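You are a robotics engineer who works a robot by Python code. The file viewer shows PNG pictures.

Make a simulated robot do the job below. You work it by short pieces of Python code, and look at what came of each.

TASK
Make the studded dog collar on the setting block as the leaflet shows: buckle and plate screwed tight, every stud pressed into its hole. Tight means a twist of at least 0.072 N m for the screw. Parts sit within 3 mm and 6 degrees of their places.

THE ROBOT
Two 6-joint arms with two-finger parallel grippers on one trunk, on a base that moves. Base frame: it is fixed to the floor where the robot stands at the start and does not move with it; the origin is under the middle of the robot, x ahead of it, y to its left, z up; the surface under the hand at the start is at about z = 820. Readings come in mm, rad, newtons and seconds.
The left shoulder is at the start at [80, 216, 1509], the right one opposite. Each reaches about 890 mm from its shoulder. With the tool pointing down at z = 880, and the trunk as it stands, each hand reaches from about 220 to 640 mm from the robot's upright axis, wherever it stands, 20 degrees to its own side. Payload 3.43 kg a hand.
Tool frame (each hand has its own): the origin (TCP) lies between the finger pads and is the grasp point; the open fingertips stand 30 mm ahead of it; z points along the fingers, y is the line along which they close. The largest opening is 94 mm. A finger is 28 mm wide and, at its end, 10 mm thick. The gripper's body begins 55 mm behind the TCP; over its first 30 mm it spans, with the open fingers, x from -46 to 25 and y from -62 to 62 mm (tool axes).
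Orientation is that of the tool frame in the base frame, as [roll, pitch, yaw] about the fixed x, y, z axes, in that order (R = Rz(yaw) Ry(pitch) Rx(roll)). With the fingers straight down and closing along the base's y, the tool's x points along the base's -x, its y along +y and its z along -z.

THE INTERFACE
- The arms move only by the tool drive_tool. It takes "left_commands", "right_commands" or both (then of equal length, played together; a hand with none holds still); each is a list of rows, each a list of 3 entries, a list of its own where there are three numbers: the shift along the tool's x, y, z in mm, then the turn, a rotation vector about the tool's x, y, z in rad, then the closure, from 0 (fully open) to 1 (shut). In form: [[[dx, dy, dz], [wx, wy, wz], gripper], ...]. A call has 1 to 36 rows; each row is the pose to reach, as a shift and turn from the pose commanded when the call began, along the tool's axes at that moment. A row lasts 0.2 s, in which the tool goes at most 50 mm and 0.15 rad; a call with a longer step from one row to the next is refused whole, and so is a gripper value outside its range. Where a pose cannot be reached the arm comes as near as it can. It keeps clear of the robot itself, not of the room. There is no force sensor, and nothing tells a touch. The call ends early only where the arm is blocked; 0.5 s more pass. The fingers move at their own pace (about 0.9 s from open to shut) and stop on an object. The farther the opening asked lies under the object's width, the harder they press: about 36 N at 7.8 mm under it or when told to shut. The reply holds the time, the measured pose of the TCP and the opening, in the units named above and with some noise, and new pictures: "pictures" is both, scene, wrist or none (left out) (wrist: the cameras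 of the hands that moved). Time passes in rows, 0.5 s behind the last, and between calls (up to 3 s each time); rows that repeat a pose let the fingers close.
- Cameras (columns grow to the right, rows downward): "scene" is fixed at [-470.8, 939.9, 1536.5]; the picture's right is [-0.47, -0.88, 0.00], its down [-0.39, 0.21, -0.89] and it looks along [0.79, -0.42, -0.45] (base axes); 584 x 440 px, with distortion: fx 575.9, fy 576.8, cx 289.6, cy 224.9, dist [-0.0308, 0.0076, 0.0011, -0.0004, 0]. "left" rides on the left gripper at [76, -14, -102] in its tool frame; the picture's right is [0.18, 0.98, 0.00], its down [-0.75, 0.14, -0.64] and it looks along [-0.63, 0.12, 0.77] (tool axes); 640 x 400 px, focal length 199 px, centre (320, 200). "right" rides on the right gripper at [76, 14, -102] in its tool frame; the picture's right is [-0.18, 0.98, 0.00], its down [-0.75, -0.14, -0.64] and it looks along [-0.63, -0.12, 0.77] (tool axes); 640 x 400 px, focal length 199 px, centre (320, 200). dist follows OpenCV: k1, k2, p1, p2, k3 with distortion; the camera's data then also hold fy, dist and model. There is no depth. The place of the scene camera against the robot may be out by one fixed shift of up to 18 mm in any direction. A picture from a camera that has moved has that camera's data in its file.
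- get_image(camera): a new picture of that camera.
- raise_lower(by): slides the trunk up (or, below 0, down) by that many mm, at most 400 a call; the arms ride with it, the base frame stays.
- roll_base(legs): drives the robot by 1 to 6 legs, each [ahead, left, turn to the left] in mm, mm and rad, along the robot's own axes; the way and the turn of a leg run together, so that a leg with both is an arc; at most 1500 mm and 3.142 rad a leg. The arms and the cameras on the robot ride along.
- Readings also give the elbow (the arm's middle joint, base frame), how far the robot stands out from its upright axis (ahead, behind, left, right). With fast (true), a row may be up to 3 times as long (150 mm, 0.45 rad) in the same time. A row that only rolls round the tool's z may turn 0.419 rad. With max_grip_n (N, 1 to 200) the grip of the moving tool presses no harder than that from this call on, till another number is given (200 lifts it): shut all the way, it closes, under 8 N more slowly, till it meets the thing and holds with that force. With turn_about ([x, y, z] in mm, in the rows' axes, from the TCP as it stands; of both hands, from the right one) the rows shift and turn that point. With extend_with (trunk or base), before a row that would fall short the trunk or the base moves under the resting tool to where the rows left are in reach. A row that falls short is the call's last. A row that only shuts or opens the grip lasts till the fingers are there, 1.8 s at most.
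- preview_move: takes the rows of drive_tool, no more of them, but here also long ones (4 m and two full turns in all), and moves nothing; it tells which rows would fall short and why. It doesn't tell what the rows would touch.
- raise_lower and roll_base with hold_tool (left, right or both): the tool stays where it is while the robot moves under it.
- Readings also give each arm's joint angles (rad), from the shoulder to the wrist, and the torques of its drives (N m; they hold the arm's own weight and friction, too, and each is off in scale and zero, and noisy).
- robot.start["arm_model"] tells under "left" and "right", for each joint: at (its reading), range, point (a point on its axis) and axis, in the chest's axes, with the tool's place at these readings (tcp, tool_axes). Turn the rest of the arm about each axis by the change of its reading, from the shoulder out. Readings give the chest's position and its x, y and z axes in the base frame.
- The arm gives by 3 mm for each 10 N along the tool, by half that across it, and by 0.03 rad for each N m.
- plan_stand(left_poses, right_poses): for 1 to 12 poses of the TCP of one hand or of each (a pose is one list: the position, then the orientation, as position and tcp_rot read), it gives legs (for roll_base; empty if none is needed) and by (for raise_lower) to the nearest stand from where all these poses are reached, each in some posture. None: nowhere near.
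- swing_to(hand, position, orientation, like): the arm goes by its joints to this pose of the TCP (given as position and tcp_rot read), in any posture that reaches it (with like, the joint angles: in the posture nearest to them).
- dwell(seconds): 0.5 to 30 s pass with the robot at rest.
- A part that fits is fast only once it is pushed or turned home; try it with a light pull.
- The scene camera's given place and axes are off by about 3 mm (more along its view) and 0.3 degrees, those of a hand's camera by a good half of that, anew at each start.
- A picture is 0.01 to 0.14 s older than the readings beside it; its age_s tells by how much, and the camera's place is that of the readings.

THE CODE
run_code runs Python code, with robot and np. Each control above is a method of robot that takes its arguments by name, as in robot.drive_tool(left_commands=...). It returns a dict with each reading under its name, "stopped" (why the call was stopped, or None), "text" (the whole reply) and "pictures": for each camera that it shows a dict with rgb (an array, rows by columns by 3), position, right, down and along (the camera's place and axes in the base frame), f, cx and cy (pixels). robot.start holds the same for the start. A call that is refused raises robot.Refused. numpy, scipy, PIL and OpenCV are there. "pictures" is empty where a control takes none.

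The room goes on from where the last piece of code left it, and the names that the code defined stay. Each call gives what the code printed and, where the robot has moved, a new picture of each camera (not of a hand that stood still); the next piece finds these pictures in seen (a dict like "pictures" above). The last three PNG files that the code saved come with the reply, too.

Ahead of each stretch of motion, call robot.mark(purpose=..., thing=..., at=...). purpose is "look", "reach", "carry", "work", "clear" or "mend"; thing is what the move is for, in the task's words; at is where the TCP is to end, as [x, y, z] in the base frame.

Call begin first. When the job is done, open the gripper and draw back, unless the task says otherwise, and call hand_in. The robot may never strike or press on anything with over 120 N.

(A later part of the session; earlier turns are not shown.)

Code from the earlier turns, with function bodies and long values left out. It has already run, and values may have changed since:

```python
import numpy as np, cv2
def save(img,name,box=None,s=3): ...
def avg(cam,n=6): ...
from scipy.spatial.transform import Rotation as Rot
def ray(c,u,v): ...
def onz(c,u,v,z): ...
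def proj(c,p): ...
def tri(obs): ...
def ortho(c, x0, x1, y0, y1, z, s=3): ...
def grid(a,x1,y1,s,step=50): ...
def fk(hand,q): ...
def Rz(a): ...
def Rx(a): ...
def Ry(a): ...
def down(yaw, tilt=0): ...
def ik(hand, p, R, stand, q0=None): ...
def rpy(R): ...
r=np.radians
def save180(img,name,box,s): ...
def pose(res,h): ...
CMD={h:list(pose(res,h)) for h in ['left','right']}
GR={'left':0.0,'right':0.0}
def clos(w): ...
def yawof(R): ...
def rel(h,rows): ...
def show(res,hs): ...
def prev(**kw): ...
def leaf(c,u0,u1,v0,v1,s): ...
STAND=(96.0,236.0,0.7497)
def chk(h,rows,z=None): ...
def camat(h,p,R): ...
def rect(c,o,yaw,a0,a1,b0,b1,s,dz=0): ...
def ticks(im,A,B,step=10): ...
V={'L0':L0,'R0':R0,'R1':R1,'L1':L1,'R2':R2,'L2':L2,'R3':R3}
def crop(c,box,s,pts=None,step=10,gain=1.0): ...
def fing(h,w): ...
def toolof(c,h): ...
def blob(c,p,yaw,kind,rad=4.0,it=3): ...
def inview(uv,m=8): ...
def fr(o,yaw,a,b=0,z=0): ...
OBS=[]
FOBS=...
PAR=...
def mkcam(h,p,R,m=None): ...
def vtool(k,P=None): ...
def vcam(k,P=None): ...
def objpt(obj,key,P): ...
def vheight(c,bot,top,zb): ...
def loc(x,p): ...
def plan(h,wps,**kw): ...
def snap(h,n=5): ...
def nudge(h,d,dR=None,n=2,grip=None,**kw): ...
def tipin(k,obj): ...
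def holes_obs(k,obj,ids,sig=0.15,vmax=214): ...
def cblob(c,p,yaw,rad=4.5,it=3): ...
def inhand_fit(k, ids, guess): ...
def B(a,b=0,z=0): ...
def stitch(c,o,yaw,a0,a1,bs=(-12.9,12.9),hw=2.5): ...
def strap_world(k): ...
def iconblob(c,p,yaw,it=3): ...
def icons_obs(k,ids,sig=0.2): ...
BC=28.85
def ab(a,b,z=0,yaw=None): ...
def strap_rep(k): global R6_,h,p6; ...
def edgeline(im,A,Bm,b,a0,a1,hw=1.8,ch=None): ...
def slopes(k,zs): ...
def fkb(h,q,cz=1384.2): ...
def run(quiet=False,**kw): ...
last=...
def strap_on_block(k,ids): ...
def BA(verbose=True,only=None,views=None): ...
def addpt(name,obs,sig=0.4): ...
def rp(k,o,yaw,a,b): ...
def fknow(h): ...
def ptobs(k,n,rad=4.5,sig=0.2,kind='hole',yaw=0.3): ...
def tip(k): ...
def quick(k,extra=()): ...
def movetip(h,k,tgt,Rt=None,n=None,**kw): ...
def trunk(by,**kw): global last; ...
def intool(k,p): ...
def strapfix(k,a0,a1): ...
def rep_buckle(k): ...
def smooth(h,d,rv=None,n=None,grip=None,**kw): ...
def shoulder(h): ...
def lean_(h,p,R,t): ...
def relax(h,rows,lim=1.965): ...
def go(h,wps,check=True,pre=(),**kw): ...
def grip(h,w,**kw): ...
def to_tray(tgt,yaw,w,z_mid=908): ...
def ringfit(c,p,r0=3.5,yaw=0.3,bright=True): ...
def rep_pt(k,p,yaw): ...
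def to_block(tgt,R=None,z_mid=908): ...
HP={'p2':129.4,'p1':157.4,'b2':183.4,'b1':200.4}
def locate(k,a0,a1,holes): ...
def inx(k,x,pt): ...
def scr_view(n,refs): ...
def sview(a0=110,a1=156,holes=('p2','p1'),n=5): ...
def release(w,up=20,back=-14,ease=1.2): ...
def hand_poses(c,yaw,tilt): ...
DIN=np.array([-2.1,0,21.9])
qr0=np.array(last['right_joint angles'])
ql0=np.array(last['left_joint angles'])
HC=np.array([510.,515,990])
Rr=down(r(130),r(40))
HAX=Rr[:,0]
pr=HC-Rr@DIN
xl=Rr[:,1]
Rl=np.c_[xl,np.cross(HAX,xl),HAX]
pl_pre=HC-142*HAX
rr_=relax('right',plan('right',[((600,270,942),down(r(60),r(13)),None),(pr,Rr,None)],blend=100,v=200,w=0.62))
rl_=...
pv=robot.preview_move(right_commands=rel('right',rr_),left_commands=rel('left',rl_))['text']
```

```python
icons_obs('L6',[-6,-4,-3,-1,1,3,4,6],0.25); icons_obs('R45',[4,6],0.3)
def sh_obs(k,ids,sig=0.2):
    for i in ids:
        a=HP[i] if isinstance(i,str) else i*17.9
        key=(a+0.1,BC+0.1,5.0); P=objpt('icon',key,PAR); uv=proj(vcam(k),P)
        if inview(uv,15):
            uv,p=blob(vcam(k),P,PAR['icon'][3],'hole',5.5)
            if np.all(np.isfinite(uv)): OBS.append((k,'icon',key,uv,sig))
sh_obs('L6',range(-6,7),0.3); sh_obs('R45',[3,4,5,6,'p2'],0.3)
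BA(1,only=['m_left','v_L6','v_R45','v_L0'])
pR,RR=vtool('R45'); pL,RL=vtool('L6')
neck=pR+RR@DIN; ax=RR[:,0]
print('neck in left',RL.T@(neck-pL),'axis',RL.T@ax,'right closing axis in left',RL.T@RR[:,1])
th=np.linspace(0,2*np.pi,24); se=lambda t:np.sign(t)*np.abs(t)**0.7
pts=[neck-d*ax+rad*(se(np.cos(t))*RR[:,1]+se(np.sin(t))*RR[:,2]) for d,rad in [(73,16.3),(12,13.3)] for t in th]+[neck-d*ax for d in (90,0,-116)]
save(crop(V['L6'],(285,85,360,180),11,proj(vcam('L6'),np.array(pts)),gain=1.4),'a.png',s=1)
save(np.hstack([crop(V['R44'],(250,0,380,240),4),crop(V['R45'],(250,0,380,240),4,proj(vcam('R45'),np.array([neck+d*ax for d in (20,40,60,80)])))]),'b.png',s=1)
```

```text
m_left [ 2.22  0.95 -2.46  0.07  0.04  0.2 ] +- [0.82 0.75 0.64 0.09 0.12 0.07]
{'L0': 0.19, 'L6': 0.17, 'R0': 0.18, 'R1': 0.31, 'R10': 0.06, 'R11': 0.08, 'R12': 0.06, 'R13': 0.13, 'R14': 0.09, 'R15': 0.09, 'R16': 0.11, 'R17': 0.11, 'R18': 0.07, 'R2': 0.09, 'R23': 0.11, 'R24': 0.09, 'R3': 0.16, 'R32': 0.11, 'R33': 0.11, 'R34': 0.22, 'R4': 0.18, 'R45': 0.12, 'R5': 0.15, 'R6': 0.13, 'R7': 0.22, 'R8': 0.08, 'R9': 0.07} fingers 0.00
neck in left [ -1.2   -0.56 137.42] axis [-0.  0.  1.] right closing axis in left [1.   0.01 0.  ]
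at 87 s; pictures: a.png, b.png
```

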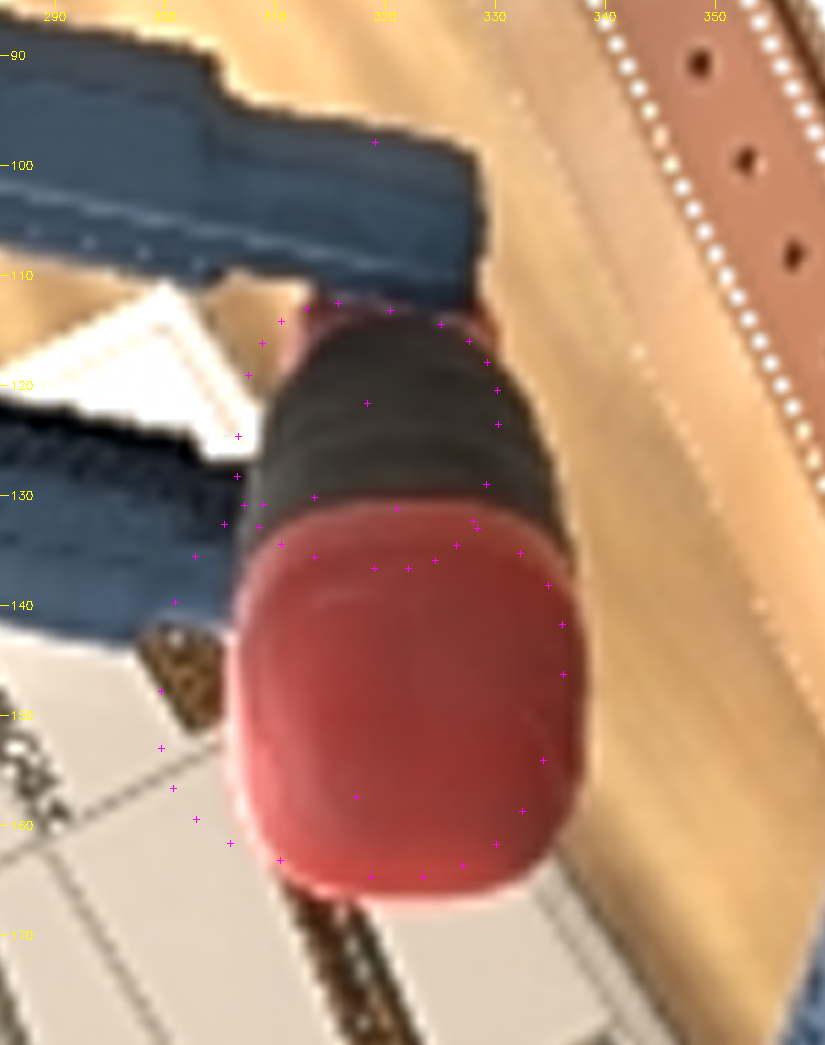

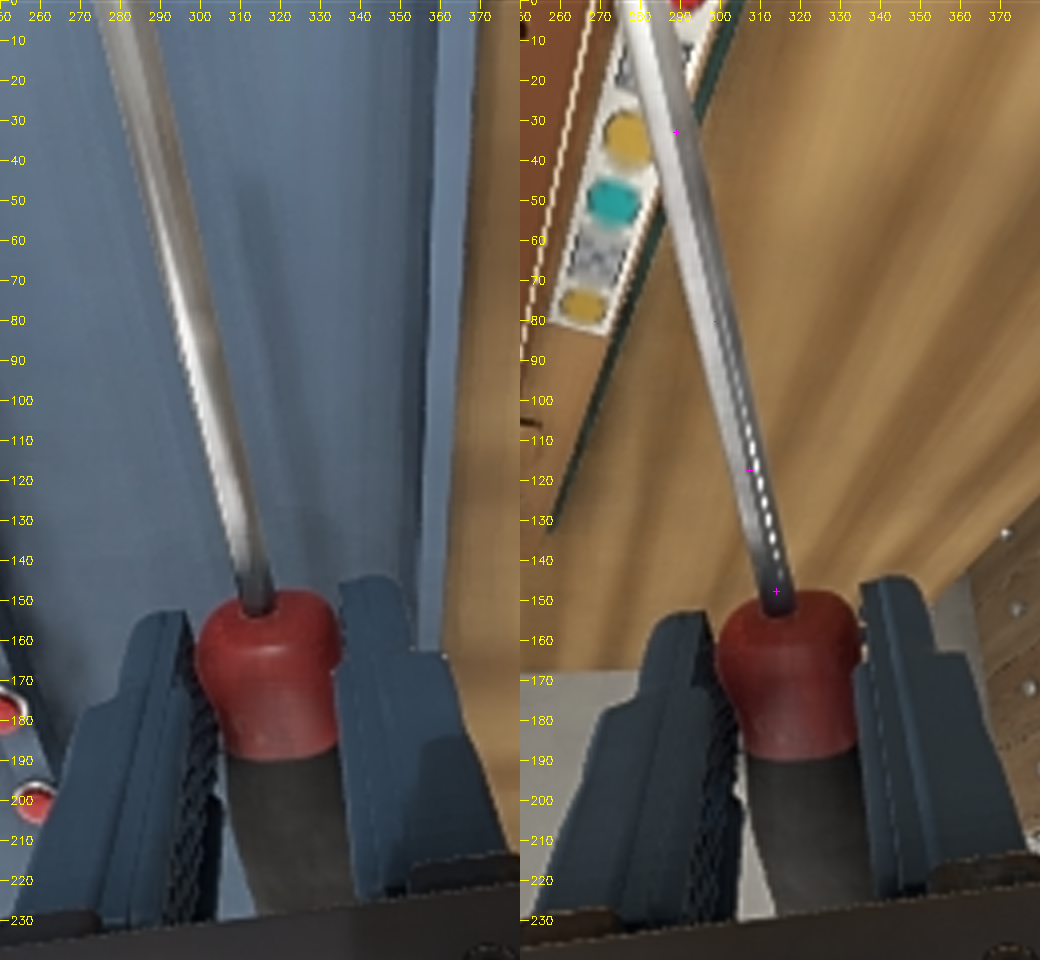

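```python
FOBS+= [('left',60.3,-1,1,(281.5,144.2)),('left',60.3,1,1,(363.8,158.8))]
BA(1)
pR,RR=vtool('R45'); pL,RL=vtool('L6'); neck=pR+RR@DIN; ax=RR[:,0]
print('neck in left',RL.T@(neck-pL),'axis',(RL.T@ax).round(4).tolist())
def rect3(c,o,e1,e2,a0,a1,b0,b1,s):
    A,Bm=np.meshgrid(np.arange(a1,a0,-1/s),np.arange(b1,b0,-1/s)); Pw=np.array(o)+A[...,None]*e1+Bm[...,None]*e2
    uv=proj(c,Pw).astype(np.float32); return cv2.remap(np.asarray(c['rgb']).astype(np.float32),uv[...,0],uv[...,1],cv2.INTER_CUBIC).clip(0,255),A,Bm,Pw
ims=[]
for d in (75,12):
    z=(RL.T@(neck-pL))[2]-d
    im,A,Bm,_=rect3(vcam('L6'),pL+z*RL[:,2],RL[:,1],RL[:,0],-25,25,-25,25,14); ims.append(ticks((im*1.3).clip(0,255),A,Bm,5))
save(np.hstack(ims),'a.png',s=1)
```

```text
m_right [-0.71  0.33 -0.8  -0.09 -0.09 -0.18] +- [0.39 0.21 0.45 0.06 0.07 0.05]
m_left [ 2.07 -0.57 -3.25  0.01  0.05  0.16] +- [0.46 0.32 0.62 0.09 0.1  0.08]
icon [523.25 492.84 845.61  95.19] +- [0.26 0.33 0.39 0.06]
hole [790.79 -16.77 844.15  19.79] +- [0.44 0.32 0.55 0.07]
pitch [17.91] +- [0.03]
fing [13.85  0.49 27.92] +- [0.12 0.18 0.71]
p_bk1 [859.77 202.52 829.18] +- [0.44 0.33 0.65]
p_bk2 [843.12 198.79 829.26] +- [0.42 0.32 0.64]
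p_bkA [896.7  232.75 831.05] +- [0.73 0.69 0.79]
p_bkB [866.84 224.93 831.01] +- [0.66 0.66 0.77]
p_bkC [876.04 185.75 830.56] +- [0.74 0.63 0.84]
p_bkP [884.08 208.18 833.67] +- [1.09 0.99 1.14]
p_sc1 [838.3  143.53 843.31] +- [0.4  0.29 0.59]
p_pl2 [817.49  69.78 837.09] +- [0.4  0.29 0.57]
p_pl1 [843.85  79.2  837.  ] +- [0.42 0.3  0.58]
p_sc2 [866.64 153.73 843.36] +- [0.46 0.3  0.65]
p_rk [827.19 145.03 827.47] +- [0.51 0.68 1.21]
p_rkt [827.21 145.13 839.81] +- [0.48 0.44 0.82]
p_rh1 [837.19 143.55 842.69] +- [ 6.52  0.58 17.4 ]
{'L0': 0.2, 'L6': 0.17, 'R0': 0.18, 'R1': 0.3, 'R10': 0.06, 'R11': 0.08, 'R12': 0.06, 'R13': 0.13, 'R14': 0.12, 'R15': 0.12, 'R16': 0.12, 'R17': 0.13, 'R18': 0.05, 'R2': 0.08, 'R23': 0.13, 'R24': 0.06, 'R3': 0.19, 'R32': 0.07, 'R33': 0.09, 'R34': 0.17, 'R4': 0.18, 'R45': 0.12, 'R5': 0.15, 'R6': 0.13, 'R7': 0.23, 'R8': 0.08, 'R9': 0.07} fingers 0.26
neck in left [ -1.37  -1.17 136.85] axis [-0.0014, 0.0023, 1.0]
at 87 s; pictures: a.png
```

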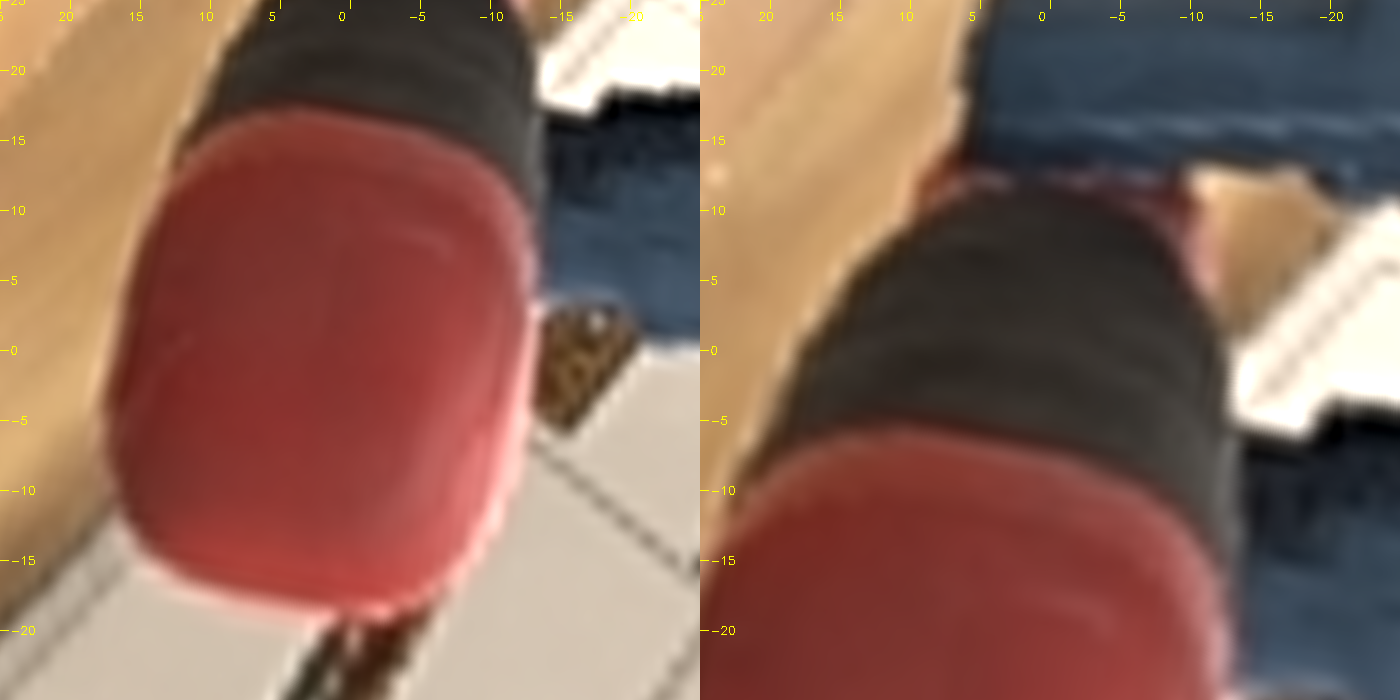

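```python
zt=136.85-49
pt_l=np.array([-0.9,-1.0+(137-zt)*0.0373,zt]); Rt=RL@Rx(np.arctan(0.0373*0.8))@Rz(r(-7))
print((RL.T@Rt[:,2]))
robot.mark(purpose='reach',thing='screwdriver handle (left hand)',at=list(pL+RL@pt_l))
p0,R0_=CMD['left']; dR=Rt@RL.T; d=RL@pt_l
go('left',[(p0+d*0.25,dR@R0_,clos(46)),(p0+d,None,None)],v=110,w=0.5,blend=10)
kl=snap('left'); kr=snap('right')
save(crop(V[kl],(230,60,410,240),6,gain=1.3),'a.png',s=1)
```

```text
[-0.   -0.03  1.  ]
left fk [ 484.14  548.45 1024.2 ] -cmd [0.62 0.59 0.23] read-fk [-0.04 -0.15 -0.9 ] rot [0.09 0.19 0.03] dq [-0.5  3.2  0.  -2.  -3.1 -2.1  2.6] open 46.0 tq [-1.22, 8.21, 0.42, 6.14, 1.04, 0.2, 0.04] cz 1424.3 t 89.0
L7 tool by camera [ 485.34  548.58 1023.71] off cmd [ 1.82  0.72 -0.26] rot off [0.03 0.24 0.07]
R46 tool by camera [ 518.97  505.61 1008.82] off cmd [-1.11  2.62  3.4 ] rot off [ 0.41 -0.04 -0.28]
at 89 s; pictures: scene, left, a.png
```

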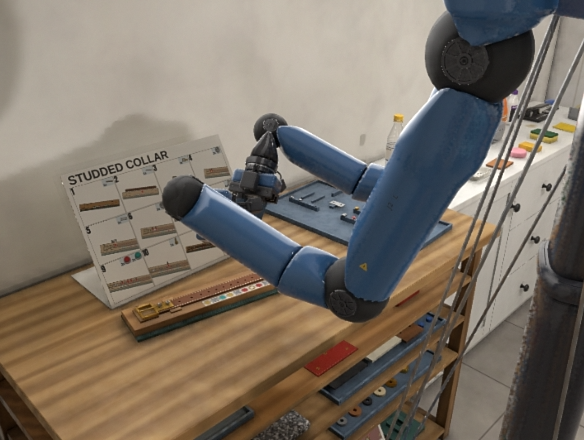

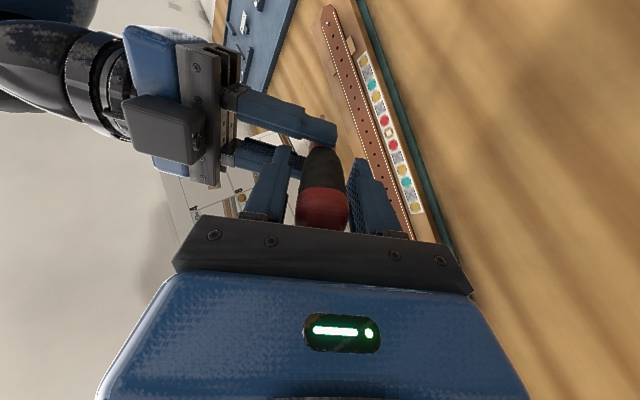

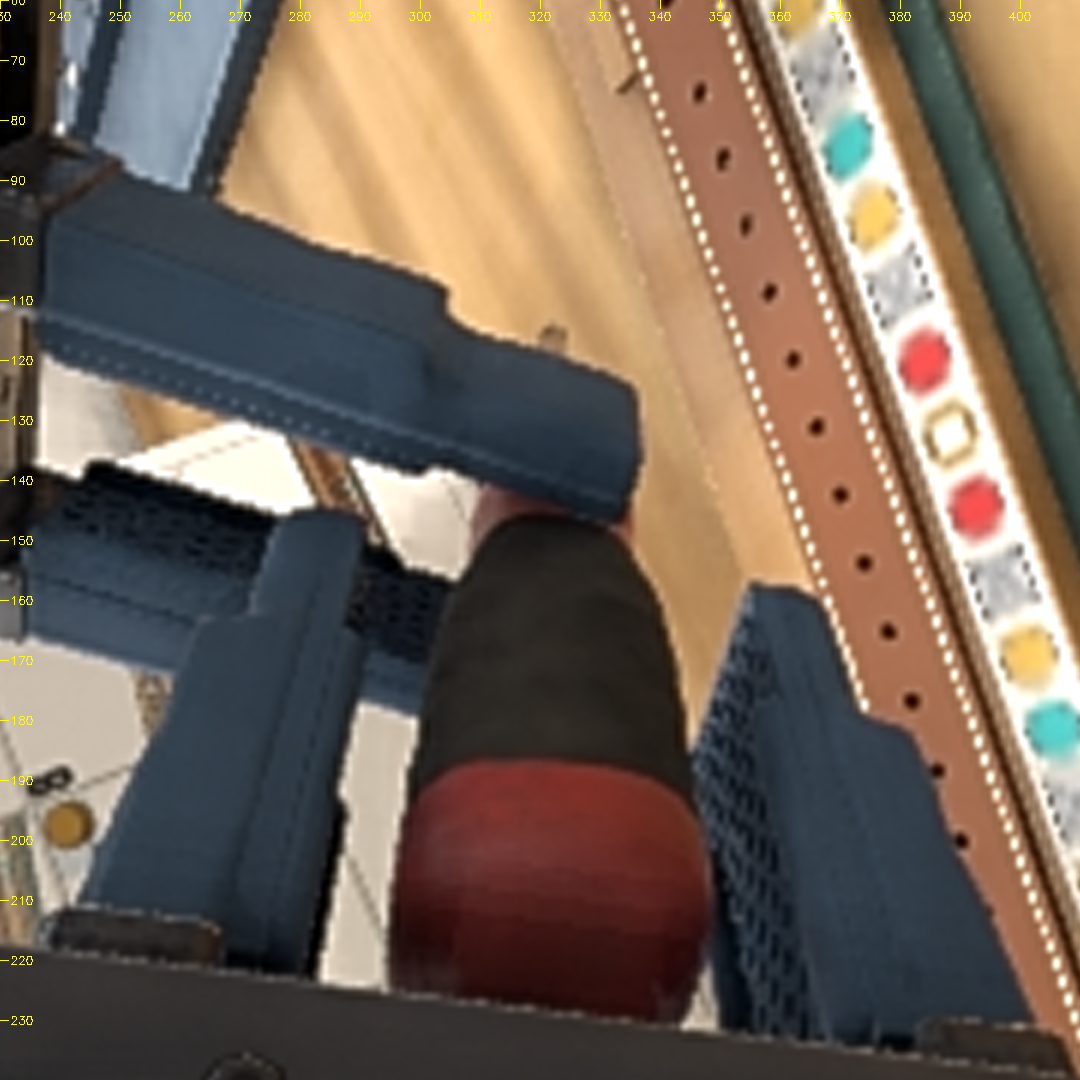

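```python
cl=mkcam('left',np.zeros(3),np.eye(3)); cl['rgb']=V[kl]['rgb']
for z in (-26,0,35,150,165): print(z,proj(cl,[0,0,z]),proj(cl,[16.5,0,z]),proj(cl,[0,-14.6,z]),proj(cl,[0,14.6,z]))
ims=[]
for z in (-26,36,165):
    im,A,Bm,_=rect3(cl,[0,0,z],np.array([0,1.,0]),np.array([1.,0,0]),-25,25,-25,25,10); ims.append(ticks((im*1.3).clip(0,255),A,Bm,5))
save(np.hstack(ims),'a.png',s=1)
```

```text
-26 [320.18 217.36] [326.07 194.82] [294.36 213.96] [345.23 220.65]
0 [320.15 189.66] [325.06 168.46] [298.28 186.42] [341.46 192.82]
35 [320.11 163.36] [324.14 144.15] [301.98 160.39] [337.86 166.27]
150 [320.05 117.19] [322.58 103.1 ] [308.44 114.96] [331.51 119.38]
165 [320.05 113.49] [322.45  99.9 ] [308.95 111.34] [331.   115.61]
at 89 s; pictures: a.png
```

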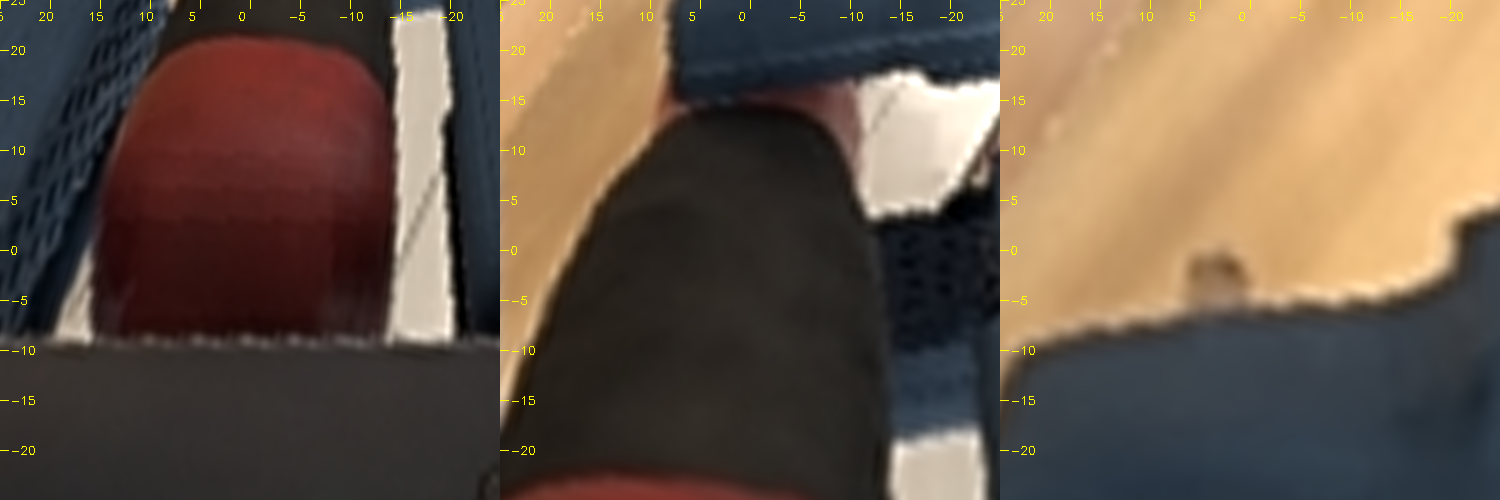

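```python
grip('left',0)
kl0=snap('left')
if 26<last['left_opening']<35:
    HAND=dict(L=[x.copy() for x in CMD['left']],R=[x.copy() for x in CMD['right']],Lfk=fknow('left'),Rfk=fknow('right'))
    robot.mark(purpose='clear',thing='screwdriver (right hand lets go)',at=list(CMD['right'][0]-60*CMD['right'][1][:,2]))
    p0,R0_=CMD['right']; GR['right']=clos(60)
    go('right',[(p0-65*R0_[:,2]+25*R0_[:,0],None,None)],pre=[(p0,R0_,clos(60))],v=110)
    kl=snap('left',8); kr=snap('right',8)
    save(np.hstack([crop(V[kl0],(280,95,360,235),7,gain=1.3),crop(V[kl],(280,95,360,235),7,gain=1.3)]),'a.png',s=1)
    save(crop(V[kr],(220,0,420,240),5,gain=1.3),'b.png',s=1)
```

```text
left fk [ 484.23  547.55 1024.93] -cmd [ 0.71 -0.31  0.96] read-fk [ 0.27 -0.15  0.17] rot [0.04 0.24 0.27] dq [-2.5  1.2  0.   3.  -4.1 -0.1  9.6] open 30.1 tq [-2.65, 8.87, 0.5, 7.01, 2.1, 0.15, -0.07] cz 1424.3 t 90.7
L8 tool by camera [ 485.49  547.62 1024.92] off cmd [ 1.97 -0.25  0.95] rot off [0.01 0.35 0.23]
lean [0, 0, 0, 2, 5, 5]
right fk [ 558.19  457.29 1042.73] -cmd [-1.06  0.99  3.58] read-fk [-0.39  1.21 -0.93] rot [ 0.47  0.08 -0.31] dq [-0.5 -1.5  0.  10.6  8.1  2.3 11.3] open 59.4 tq [-0.87, 16.59, 1.33, 7.13, 0.74, 0.63, -0.08] cz 1424.3 t 92.9
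L9 tool by camera [ 483.92  547.31 1026.3 ] off cmd [ 0.4  -0.55  2.34] rot off [-0.14 -0.1  -0.  ]
R47 tool by camera [ 558.58  457.1  1042.53] off cmd [-0.67  0.79  3.38] rot off [ 0.5   0.03 -0.3 ]
at 93 s; pictures: scene, right, left, a.png, b.png
```

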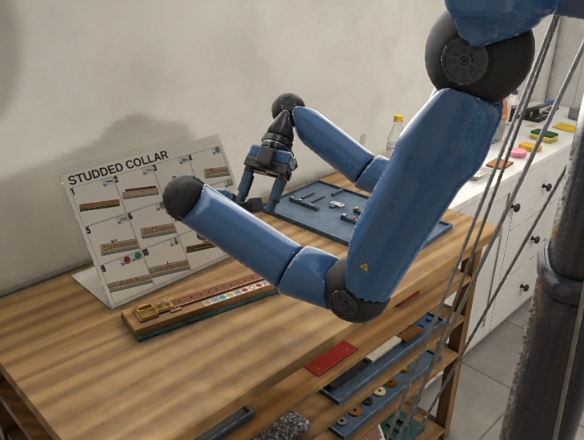

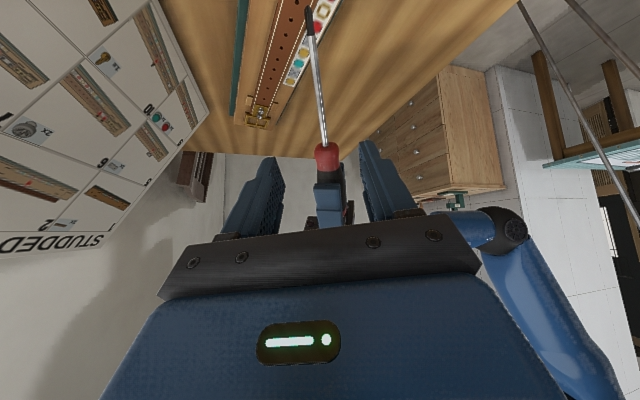

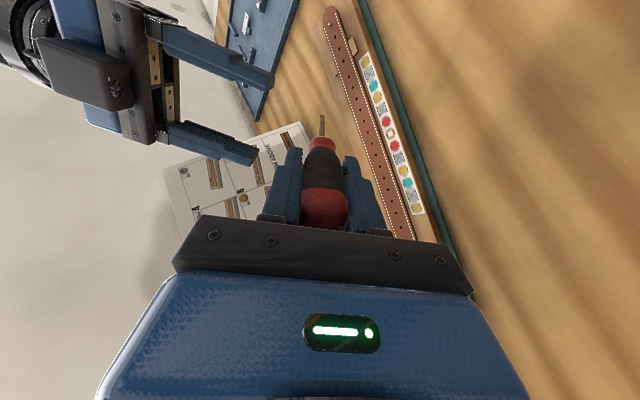

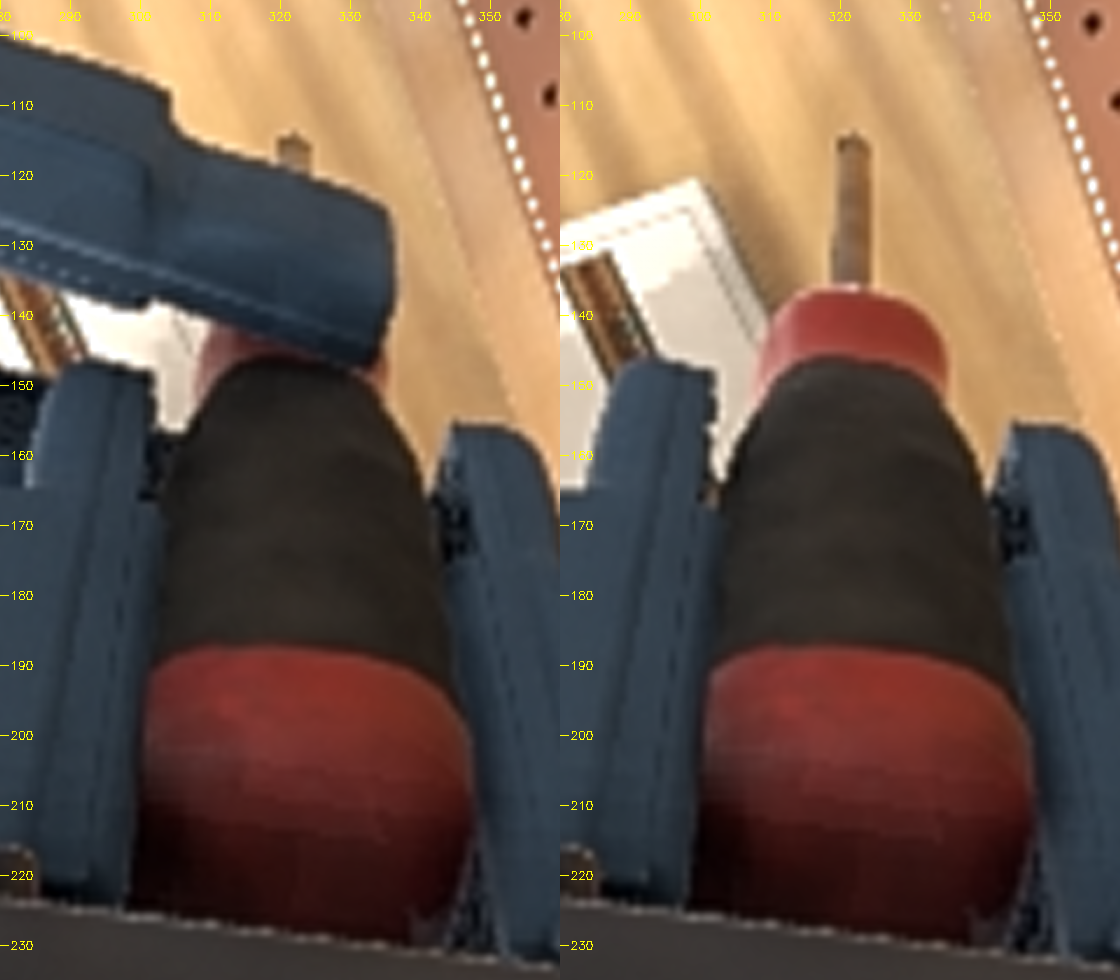

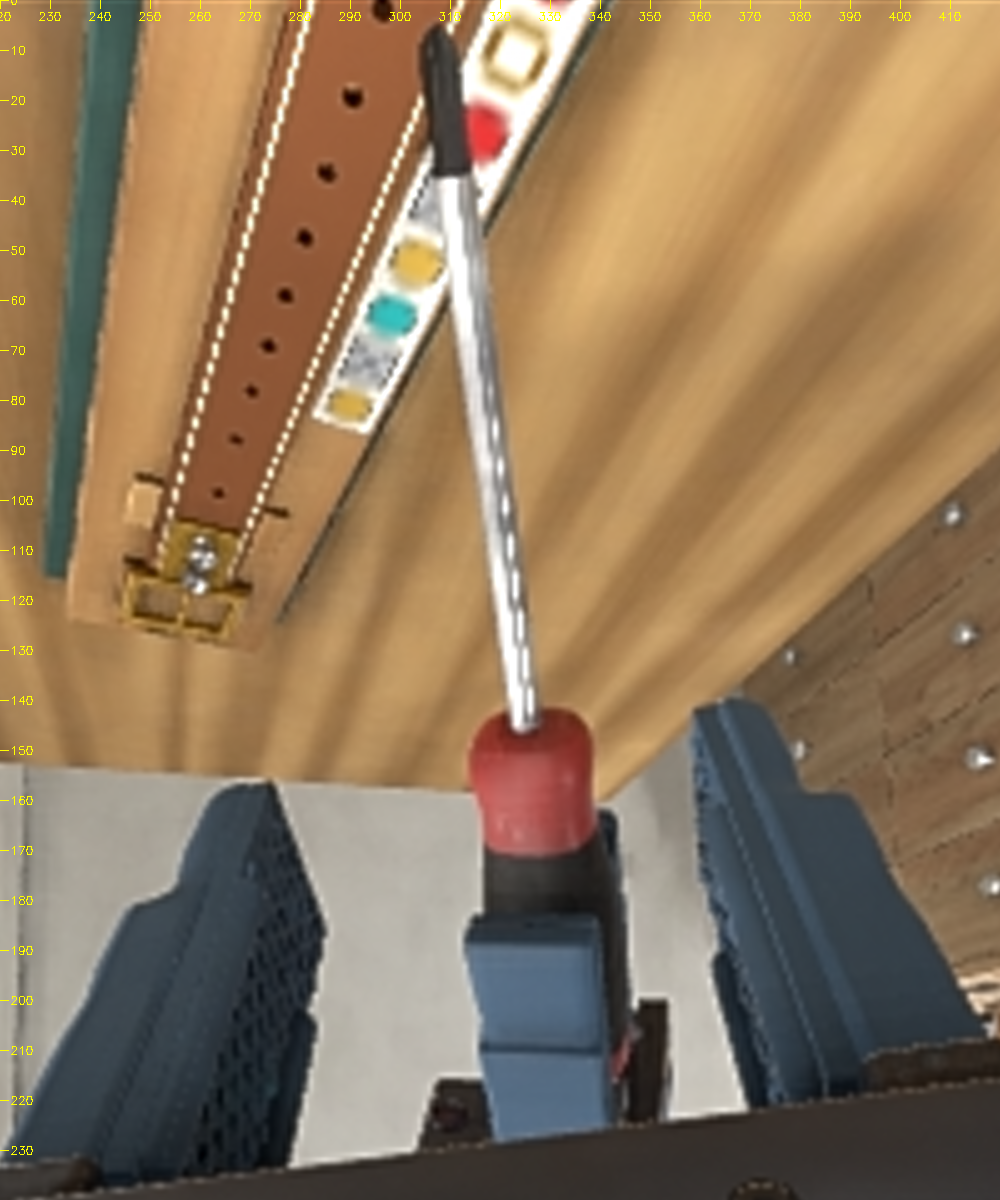

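```python
icons_obs(kl,[-6,-4,-3,-1,1,3,4,6],0.25); sh_obs(kl,range(-6,7),0.3); quick(kl)
icons_obs(kr,[3,4,6],0.3); sh_obs(kr,[1,2,3,4,5,6,'p2','p1'],0.25); quick(kr)
pL,RL=vtool(kl)
def inL(c): # camera c expressed in the left tool frame
    d=dict(c); d['position']=RL.T@(c['position']-pL)
    for a in ('right','down','along'): d[a]=RL.T@c[a]
    return d
cR=inL(vcam(kr)); cL=inL(vcam(kl)); print(cR['position'],cL['position'])
ex,ey,ez=np.eye(3)
a=ticks(*rect3(cR,[0,1.5,0],ez,ex,40,175,-12,12,10)[:3],5); b=ticks(*rect3(cL,[-1.5,0,0],ez,ey,40,175,-12,12,10)[:3],5)
save(np.vstack([a,b]),'a.png',s=1)
save(np.hstack([crop(cR,(298,0,322,40),22,step=5,gain=1.6),crop(cL,(310,108,334,148),22,step=5,gain=1.3)]),'b.png',s=1)
```

```text
[  40.83 -180.22  163.13] [  78.07  -14.57 -105.75]
at 93 s; pictures: a.png, b.png
```

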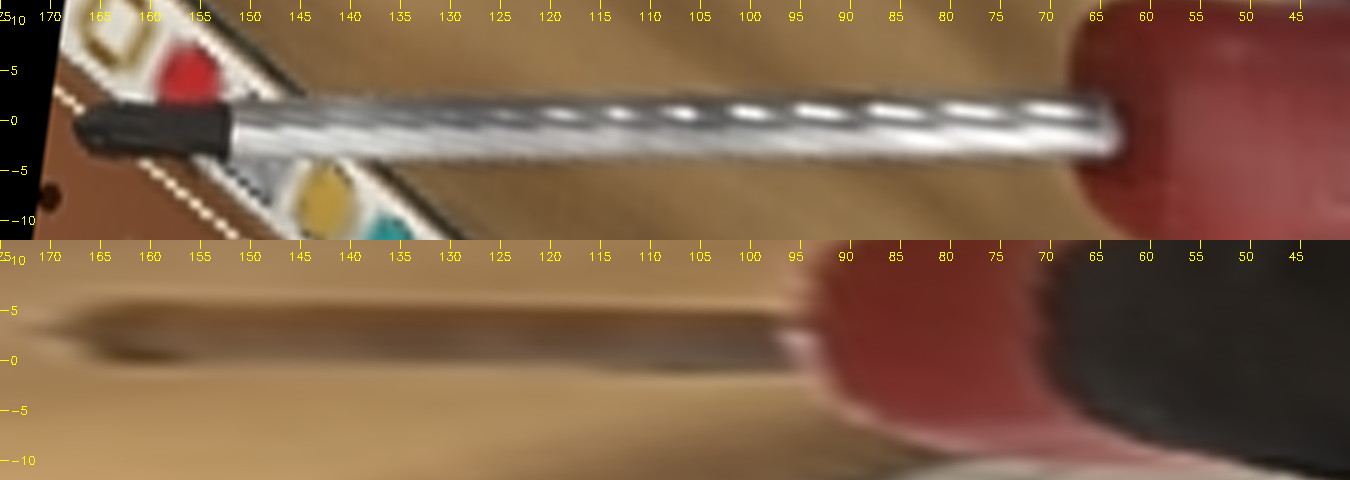

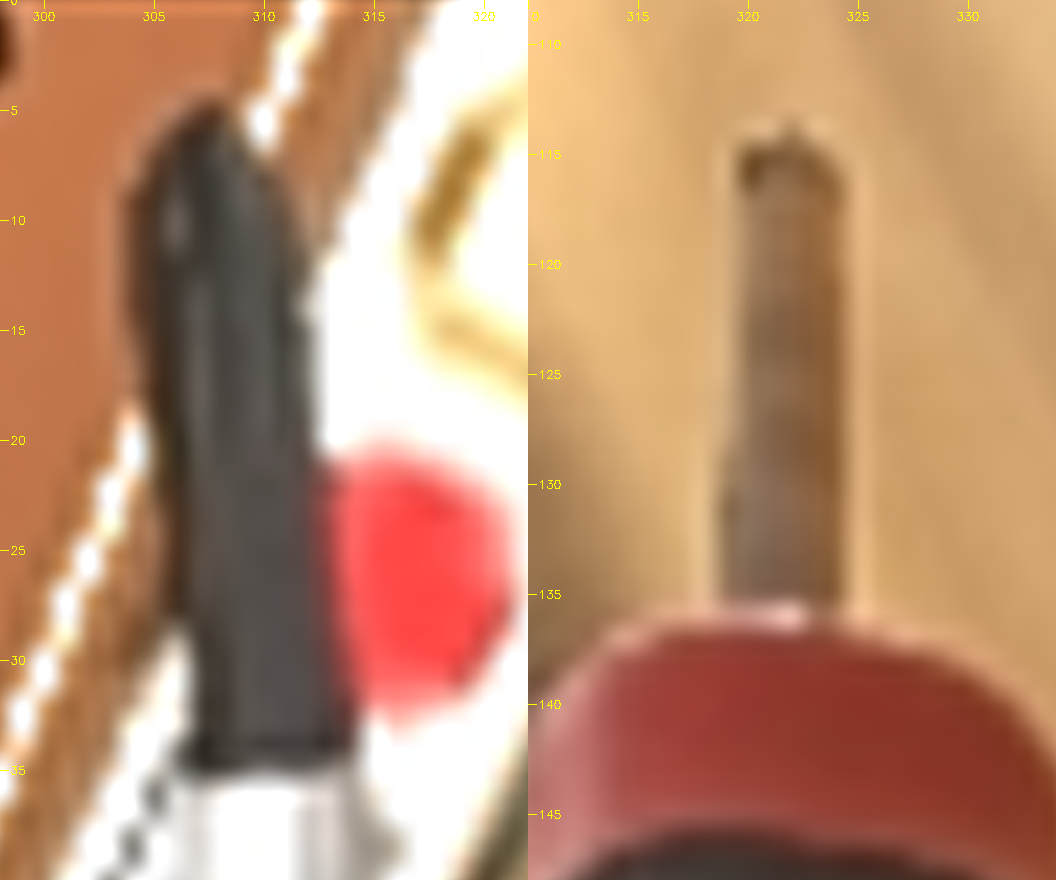

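```python
TL=np.array([-1.2,2.9,167.5]); print(proj(cL,TL))
def cloud(h,p,R,w,driver=False):
    P=[]
    def box(x0,x1,y0,y1,z0,z1,st=12):
        g=[np.linspace(a,b,max(2,int((b-a)/st)+1)) for a,b in ((x0,x1),(y0,y1),(z0,z1))]; P.append(np.stack(np.meshgrid(*g),-1).reshape(-1,3))
    for s in (-1,1): box(-15,15,min(s*w/2,s*(w/2+17)),max(s*w/2,s*(w/2+17)),-55,30)
    box(-46,28,-66,66,-125,-55); box(-70,-40,-25,25,-120,-70); box(55,105,-35,35,-135,-80); box(-48,48,-48,48,-255,-125,16)
    if driver: box(-16,16,-16,16,-40,65); box(-3,3,0,6,65,168,8)
    return np.vstack(P)@R.T+p
from scipy.spatial import cKDTree
def gap(a,b): return cKDTree(a).query(b)[0].min()
def j7yaw(p,j7): 
    u=np.array(p)-shoulder('left'); return np.arctan2(u[1],u[0])+j7
def lpose(tipw,yaw): R=down(yaw); return np.array(tipw)-R@TL,R
yb=PAR['icon'][3]; ZS=5.0; AP1=158.2
def SB(a,b=0,z=0): return B(a+AP1-157.4,b,ZS+z)
s1=SB(200.0,0,9.5); y0=j7yaw(s1,2.85)
pA,RA=lpose(s1+[0,0,22],y0); pB,RB=lpose(s1+[0,0,8],y0)
Rm=Rot.from_matrix(np.array([CMD['left'][1],RA])); 
rl_=relax('left',plan('left',[(pA,RA,None),(pB,RB,None)],blend=10,v=150,w=0.72))
OBSP=lambda a:(SB(a-60,-8,88),down(yb+r(4),r(52)))
rr_=relax('right',plan('right',[((560,520,985),down(r(112),r(48)),clos(94)),(*OBSP(183),None)],blend=60,v=130,w=0.5))
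d=len(rl_)-len(rr_); rr_=[(CMD['right'][0],CMD['right'][1],GR['right'])]*d+rr_
print(len(rl_),[round(gap(cloud('left',a[0],a[1],30,True),cloud('right',b[0],b[1],94))) for a,b in zip(rl_,rr_)])
print([round((a[0]+a[1]@TL)[2]) for a in rl_]); print([(float(x[1]),float(x[2])) for x in chk('left',rl_)])
print('spin gap',[round(gap(cloud('left',*lpose(SB(183,0,3),yy),30,True),cloud('right',*rr_[-1][:2],94))) for yy in np.arange(0,6.28,0.4)],'lowest right',cloud('right',*rr_[-1][:2],94)[:,2].min())
print(proj(mkcam('right',*rr_[-1][:2]),np.array([SB(200,0,9),SB(183,0,9),SB(129,0,0),SB(90,0,0)])))
prev(left=rl_,right=rr_)
```

```text
[322.05 114.26]
21 [51, 54, 56, 54, 56, 61, 68, 77, 87, 92, 88, 81, 76, 76, 81, 80, 71, 67, 64, 54, 50]
[917, 916, 914, 912, 909, 906, 903, 899, 896, 893, 890, 887, 885, 883, 882, 881, 880, 881, 881, 875, 868]
[(-1.65, 0.52), (-1.63, 0.62), (-1.6, 0.75), (-1.58, 0.89), (-1.57, 1.03), (-1.56, 1.18), (-1.56, 1.32), (-1.57, 1.46), (-1.59, 1.59), (-1.62, 1.73), (-1.65, 1.86), (-1.68, 1.99), (-1.72, 2.11), (-1.76, 2.23), (-1.79, 2.34), (-1.83, 2.46), (-1.86, 2.57), (-1.89, 2.68), (-1.91, 2.79), (-1.9, 2.85), (-1.88, 2.85)]
spin gap [31, 29, 30, 34, 30, 31, 36, 33, 33, 30, 28, 38, 35, 34, 27, 25] lowest right 905.1264322671807
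[[303.43 114.74]
 [301.19 107.59]
 [288.25  59.12]
 [271.66   3.15]]
21 rows: every row is in reach
at 93 s; pictures: scene
```

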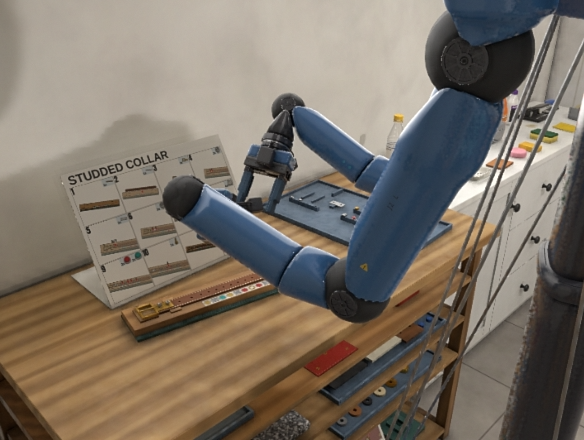

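```python
robot.mark(purpose='reach',thing='first buckle screw with the screwdriver',at=list(pB))
run(left=rl_,right=rr_)
kl=snap('left',8); kr=snap('right',8)
save(np.hstack([crop(V[kr],(270,70,340,150),10,step=5,gain=1.5),crop(V[kl],(280,70,360,150),10,step=5,gain=1.5)]),'a.png',s=1)
```

```text
left fk [ 535.18  696.38 1036.91] -cmd [ 0.56 -2.1   1.3 ] read-fk [ 1.42  0.52 -1.81] rot [ 0.29 -0.2  -0.15] dq [-4.7 -4.1  0.  11.7 -3.2 -2.4  1.1] open 30.1 tq [-1.22, 14.12, 0.3, 6.15, -0.05, 0.02, 0.01] cz 1424.3 t 98.2
right fk [532.44 619.8  942.51] -cmd [-0.39  1.78  3.9 ] read-fk [ 1.16  1.6  -0.41] rot [ 0.58 -0.03 -0.08] dq [-2.  -0.3  0.   7.6  4.3  3.4  2.5] open 93.5 tq [-0.48, 17.7, 1.62, 8.19, 0.78, 0.96, -0.02] cz 1424.3 t 98.2
L10 tool by camera [ 534.93  697.75 1037.28] off cmd [ 0.32 -0.72  1.67] rot off [ 0.36 -0.13 -0.18]
R48 tool by camera [531.96 621.5  941.81] off cmd [-0.88  3.48  3.2 ] rot off [ 0.6  -0.03 -0.08]
at 98 s; pictures: scene, right, left, a.png
```

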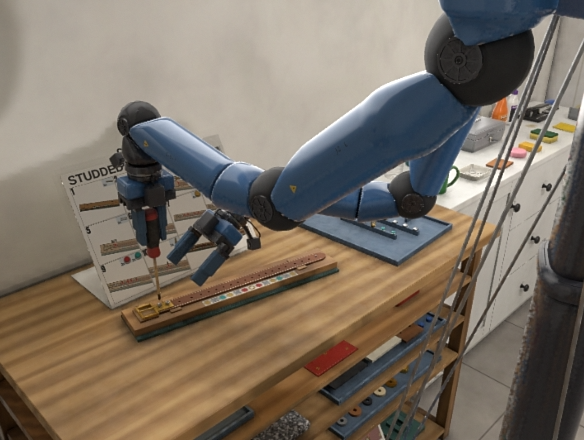

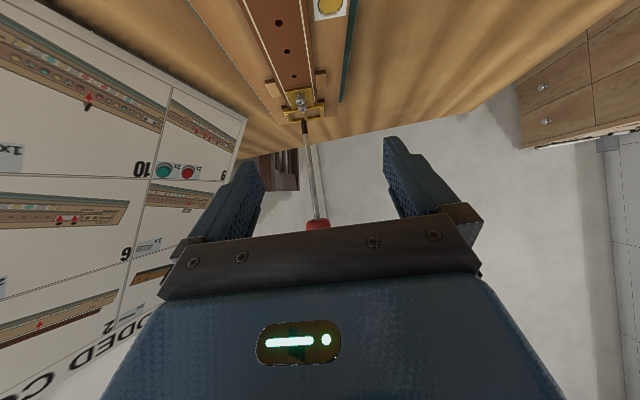

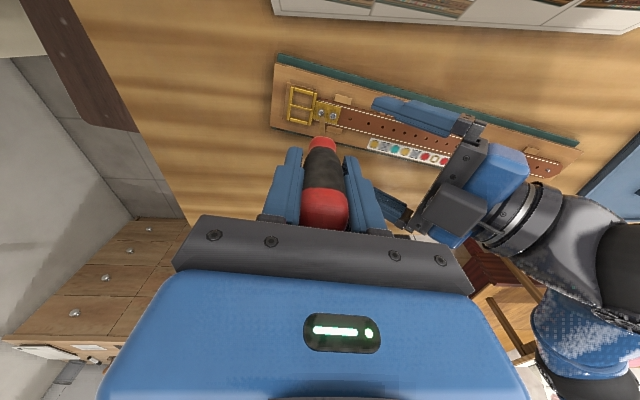

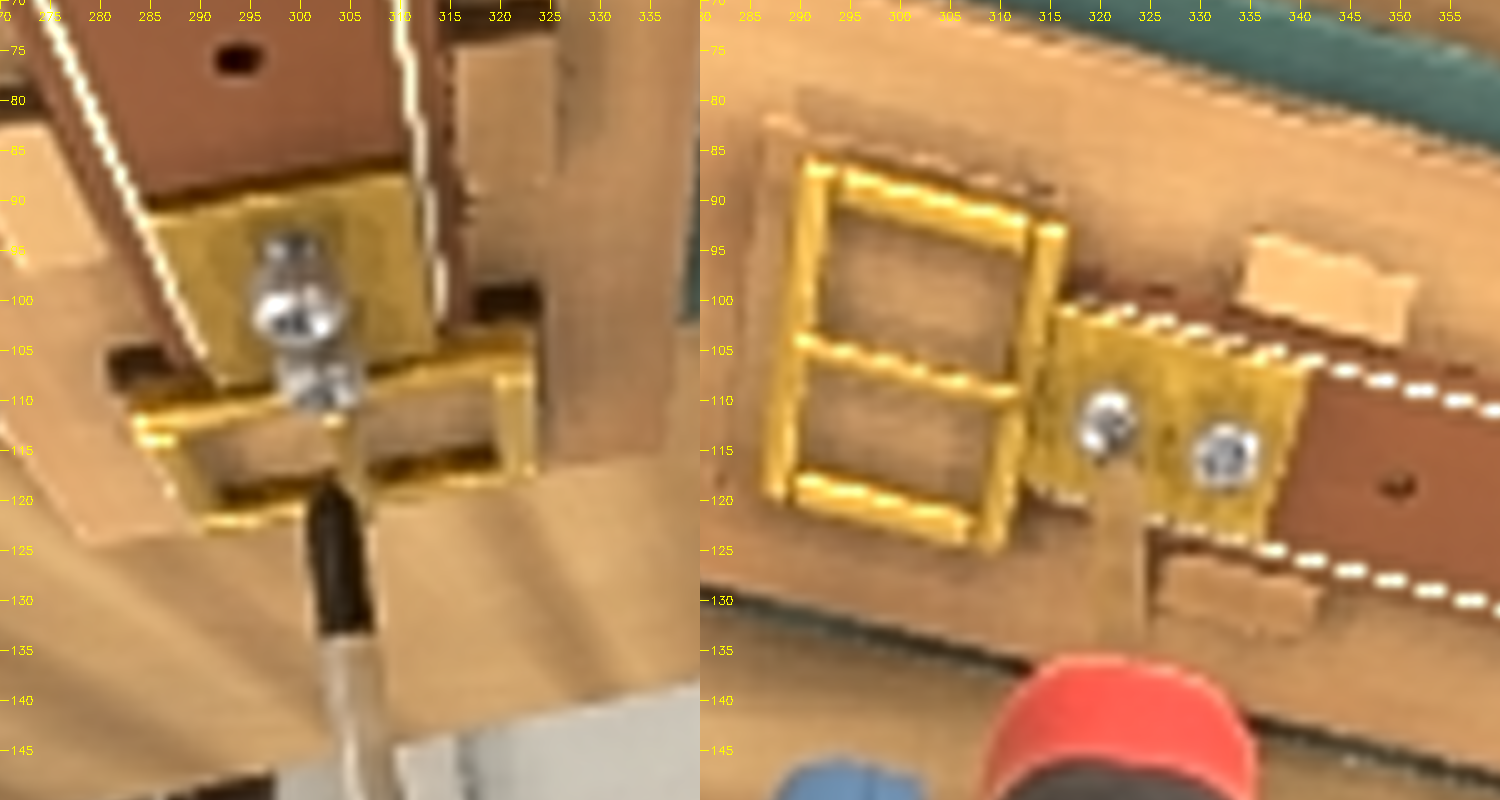

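```python
HP.update(b2=183.0,b1=200.0)
def loc_views(kl=None,kr=None,rids=(6,'p2','p1'),lids=(3,4,5,6,'p2','p1')):
    if kr: sh_obs(kr,rids,0.2); quick(kr)
    if kl: sh_obs(kl,lids,0.25); quick(kl)
icons_obs(kl,[1,3,4,6],0.3); loc_views(kl,kr)
cl_,cr_=vcam(kl),vcam(kr); XS=np.r_[B(0.1,0.1,5.0),yb]
for n,a in (('b1',200),('b2',183)):
    uvl,q,rr=ringfit(cl_,fr(XS[:3],yb,a,0,9.5),yaw=yb); print(n,'left',uvl,loc(XS,q),rr,'right pred',proj(cr_,q))
tp,e=tri([(cl_,322.05,114.26),(cr_,302.9,117.6)]); print('tip',loc(XS,tp),e,'in left',intool(kl,tp),'model',inx(kl,XS,TL))
eb=ab(0,1); ezz=np.array([0,0,1.])
a=ticks(*rect3(cr_,fr(XS[:3],yb,200),-eb,ezz,-14,14,-6,40,16)[:3],2); b=ticks(*rect3(cr_,fr(XS[:3],yb,183),-eb,ezz,-14,14,-6,40,16)[:3],2)
save(np.hstack([a,b]),'a.png',s=1.3)
```

```text
b1 left [320.5  111.95] [200.85   1.4    9.5 ] 2.6270816992441253 right pred [301.34 110.66]
b2 left [332.67 115.62] [183.51   0.7    9.5 ] 3.4711436521833696 right pred [299.58 102.94]
tip [198.7    0.95  17.32] [0.25, 0.25] in left [ -2.07   2.99 169.63] model [198.83   1.81  19.45]
at 98 s; pictures: a.png
```

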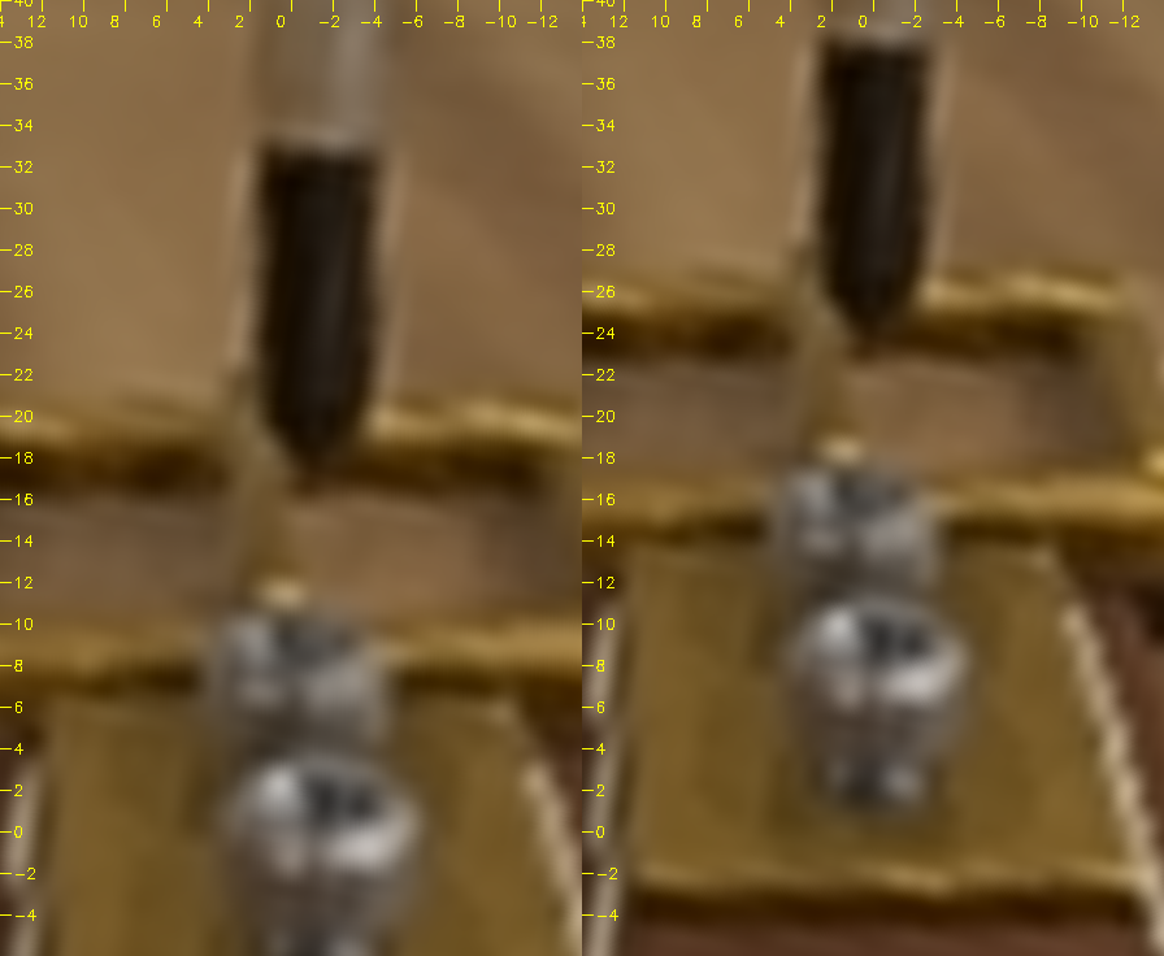

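```python
def dview(a,z0=-2,z1=30,save_=True,n=6,zhead=9.5):
    kl=snap('left',n); kr=snap('right',n); loc_views(kl,kr); cl_,cr_=vcam(kl),vcam(kr)
    pl_,Rl_=vtool(kl); e=loc(XS,cl_['position'])-[a,0,0]
    im1=ticks(*rect3(cr_,fr(XS[:3],yb,a),ab(0,1),ezz,-10,10,z0,z1,22)[:3],2)
    im2=ticks(*rect(cl_,fr(XS[:3],yb,a,0,zhead),yb,-16,16,-16,16,22)[:3],2)
    H=min(im1.shape[0],im2.shape[0]); print('model tip',inx(kl,XS,TL)-[a,0,0],'left cam at',e)
    out=np.hstack([im1[:H],im2[:H]])
    if save_: save((out*1.3).clip(0,255),'a.png',s=1)
    return kl,kr,out
TL=np.array([-1.8,3.0,169.0])
smooth('left',ab(1.7,-0.8,-5.8),n=3)
kl,kr,_=dview(200)
```

```text
left fk [ 533.92  699.66 1031.45] -cmd [ 0.25 -0.44  1.63] read-fk [ 0.18  0.34 -2.15] rot [ 0.34 -0.3  -0.04] dq [-1.9 -3.9  0.  12.4 -3.2 -1.3  0.3] open 30.1 tq [-1.32, 13.85, 0.47, 5.8, -0.06, 0.01, -0.01] cz 1424.3 t 99.2
L11 tool by camera [ 535.7   700.16 1031.74] off cmd [2.03 0.06 1.93] rot off [ 0.28 -0.26 -0.14]
R49 tool by camera [532.05 621.7  941.7 ] off cmd [-0.79  3.68  3.08] rot off [ 0.59 -0.03 -0.08]
model tip [ 1.34  0.47 12.72] left cam at [ 22.2   77.98 287.91]
at 99 s; pictures: scene, left, a.png
```

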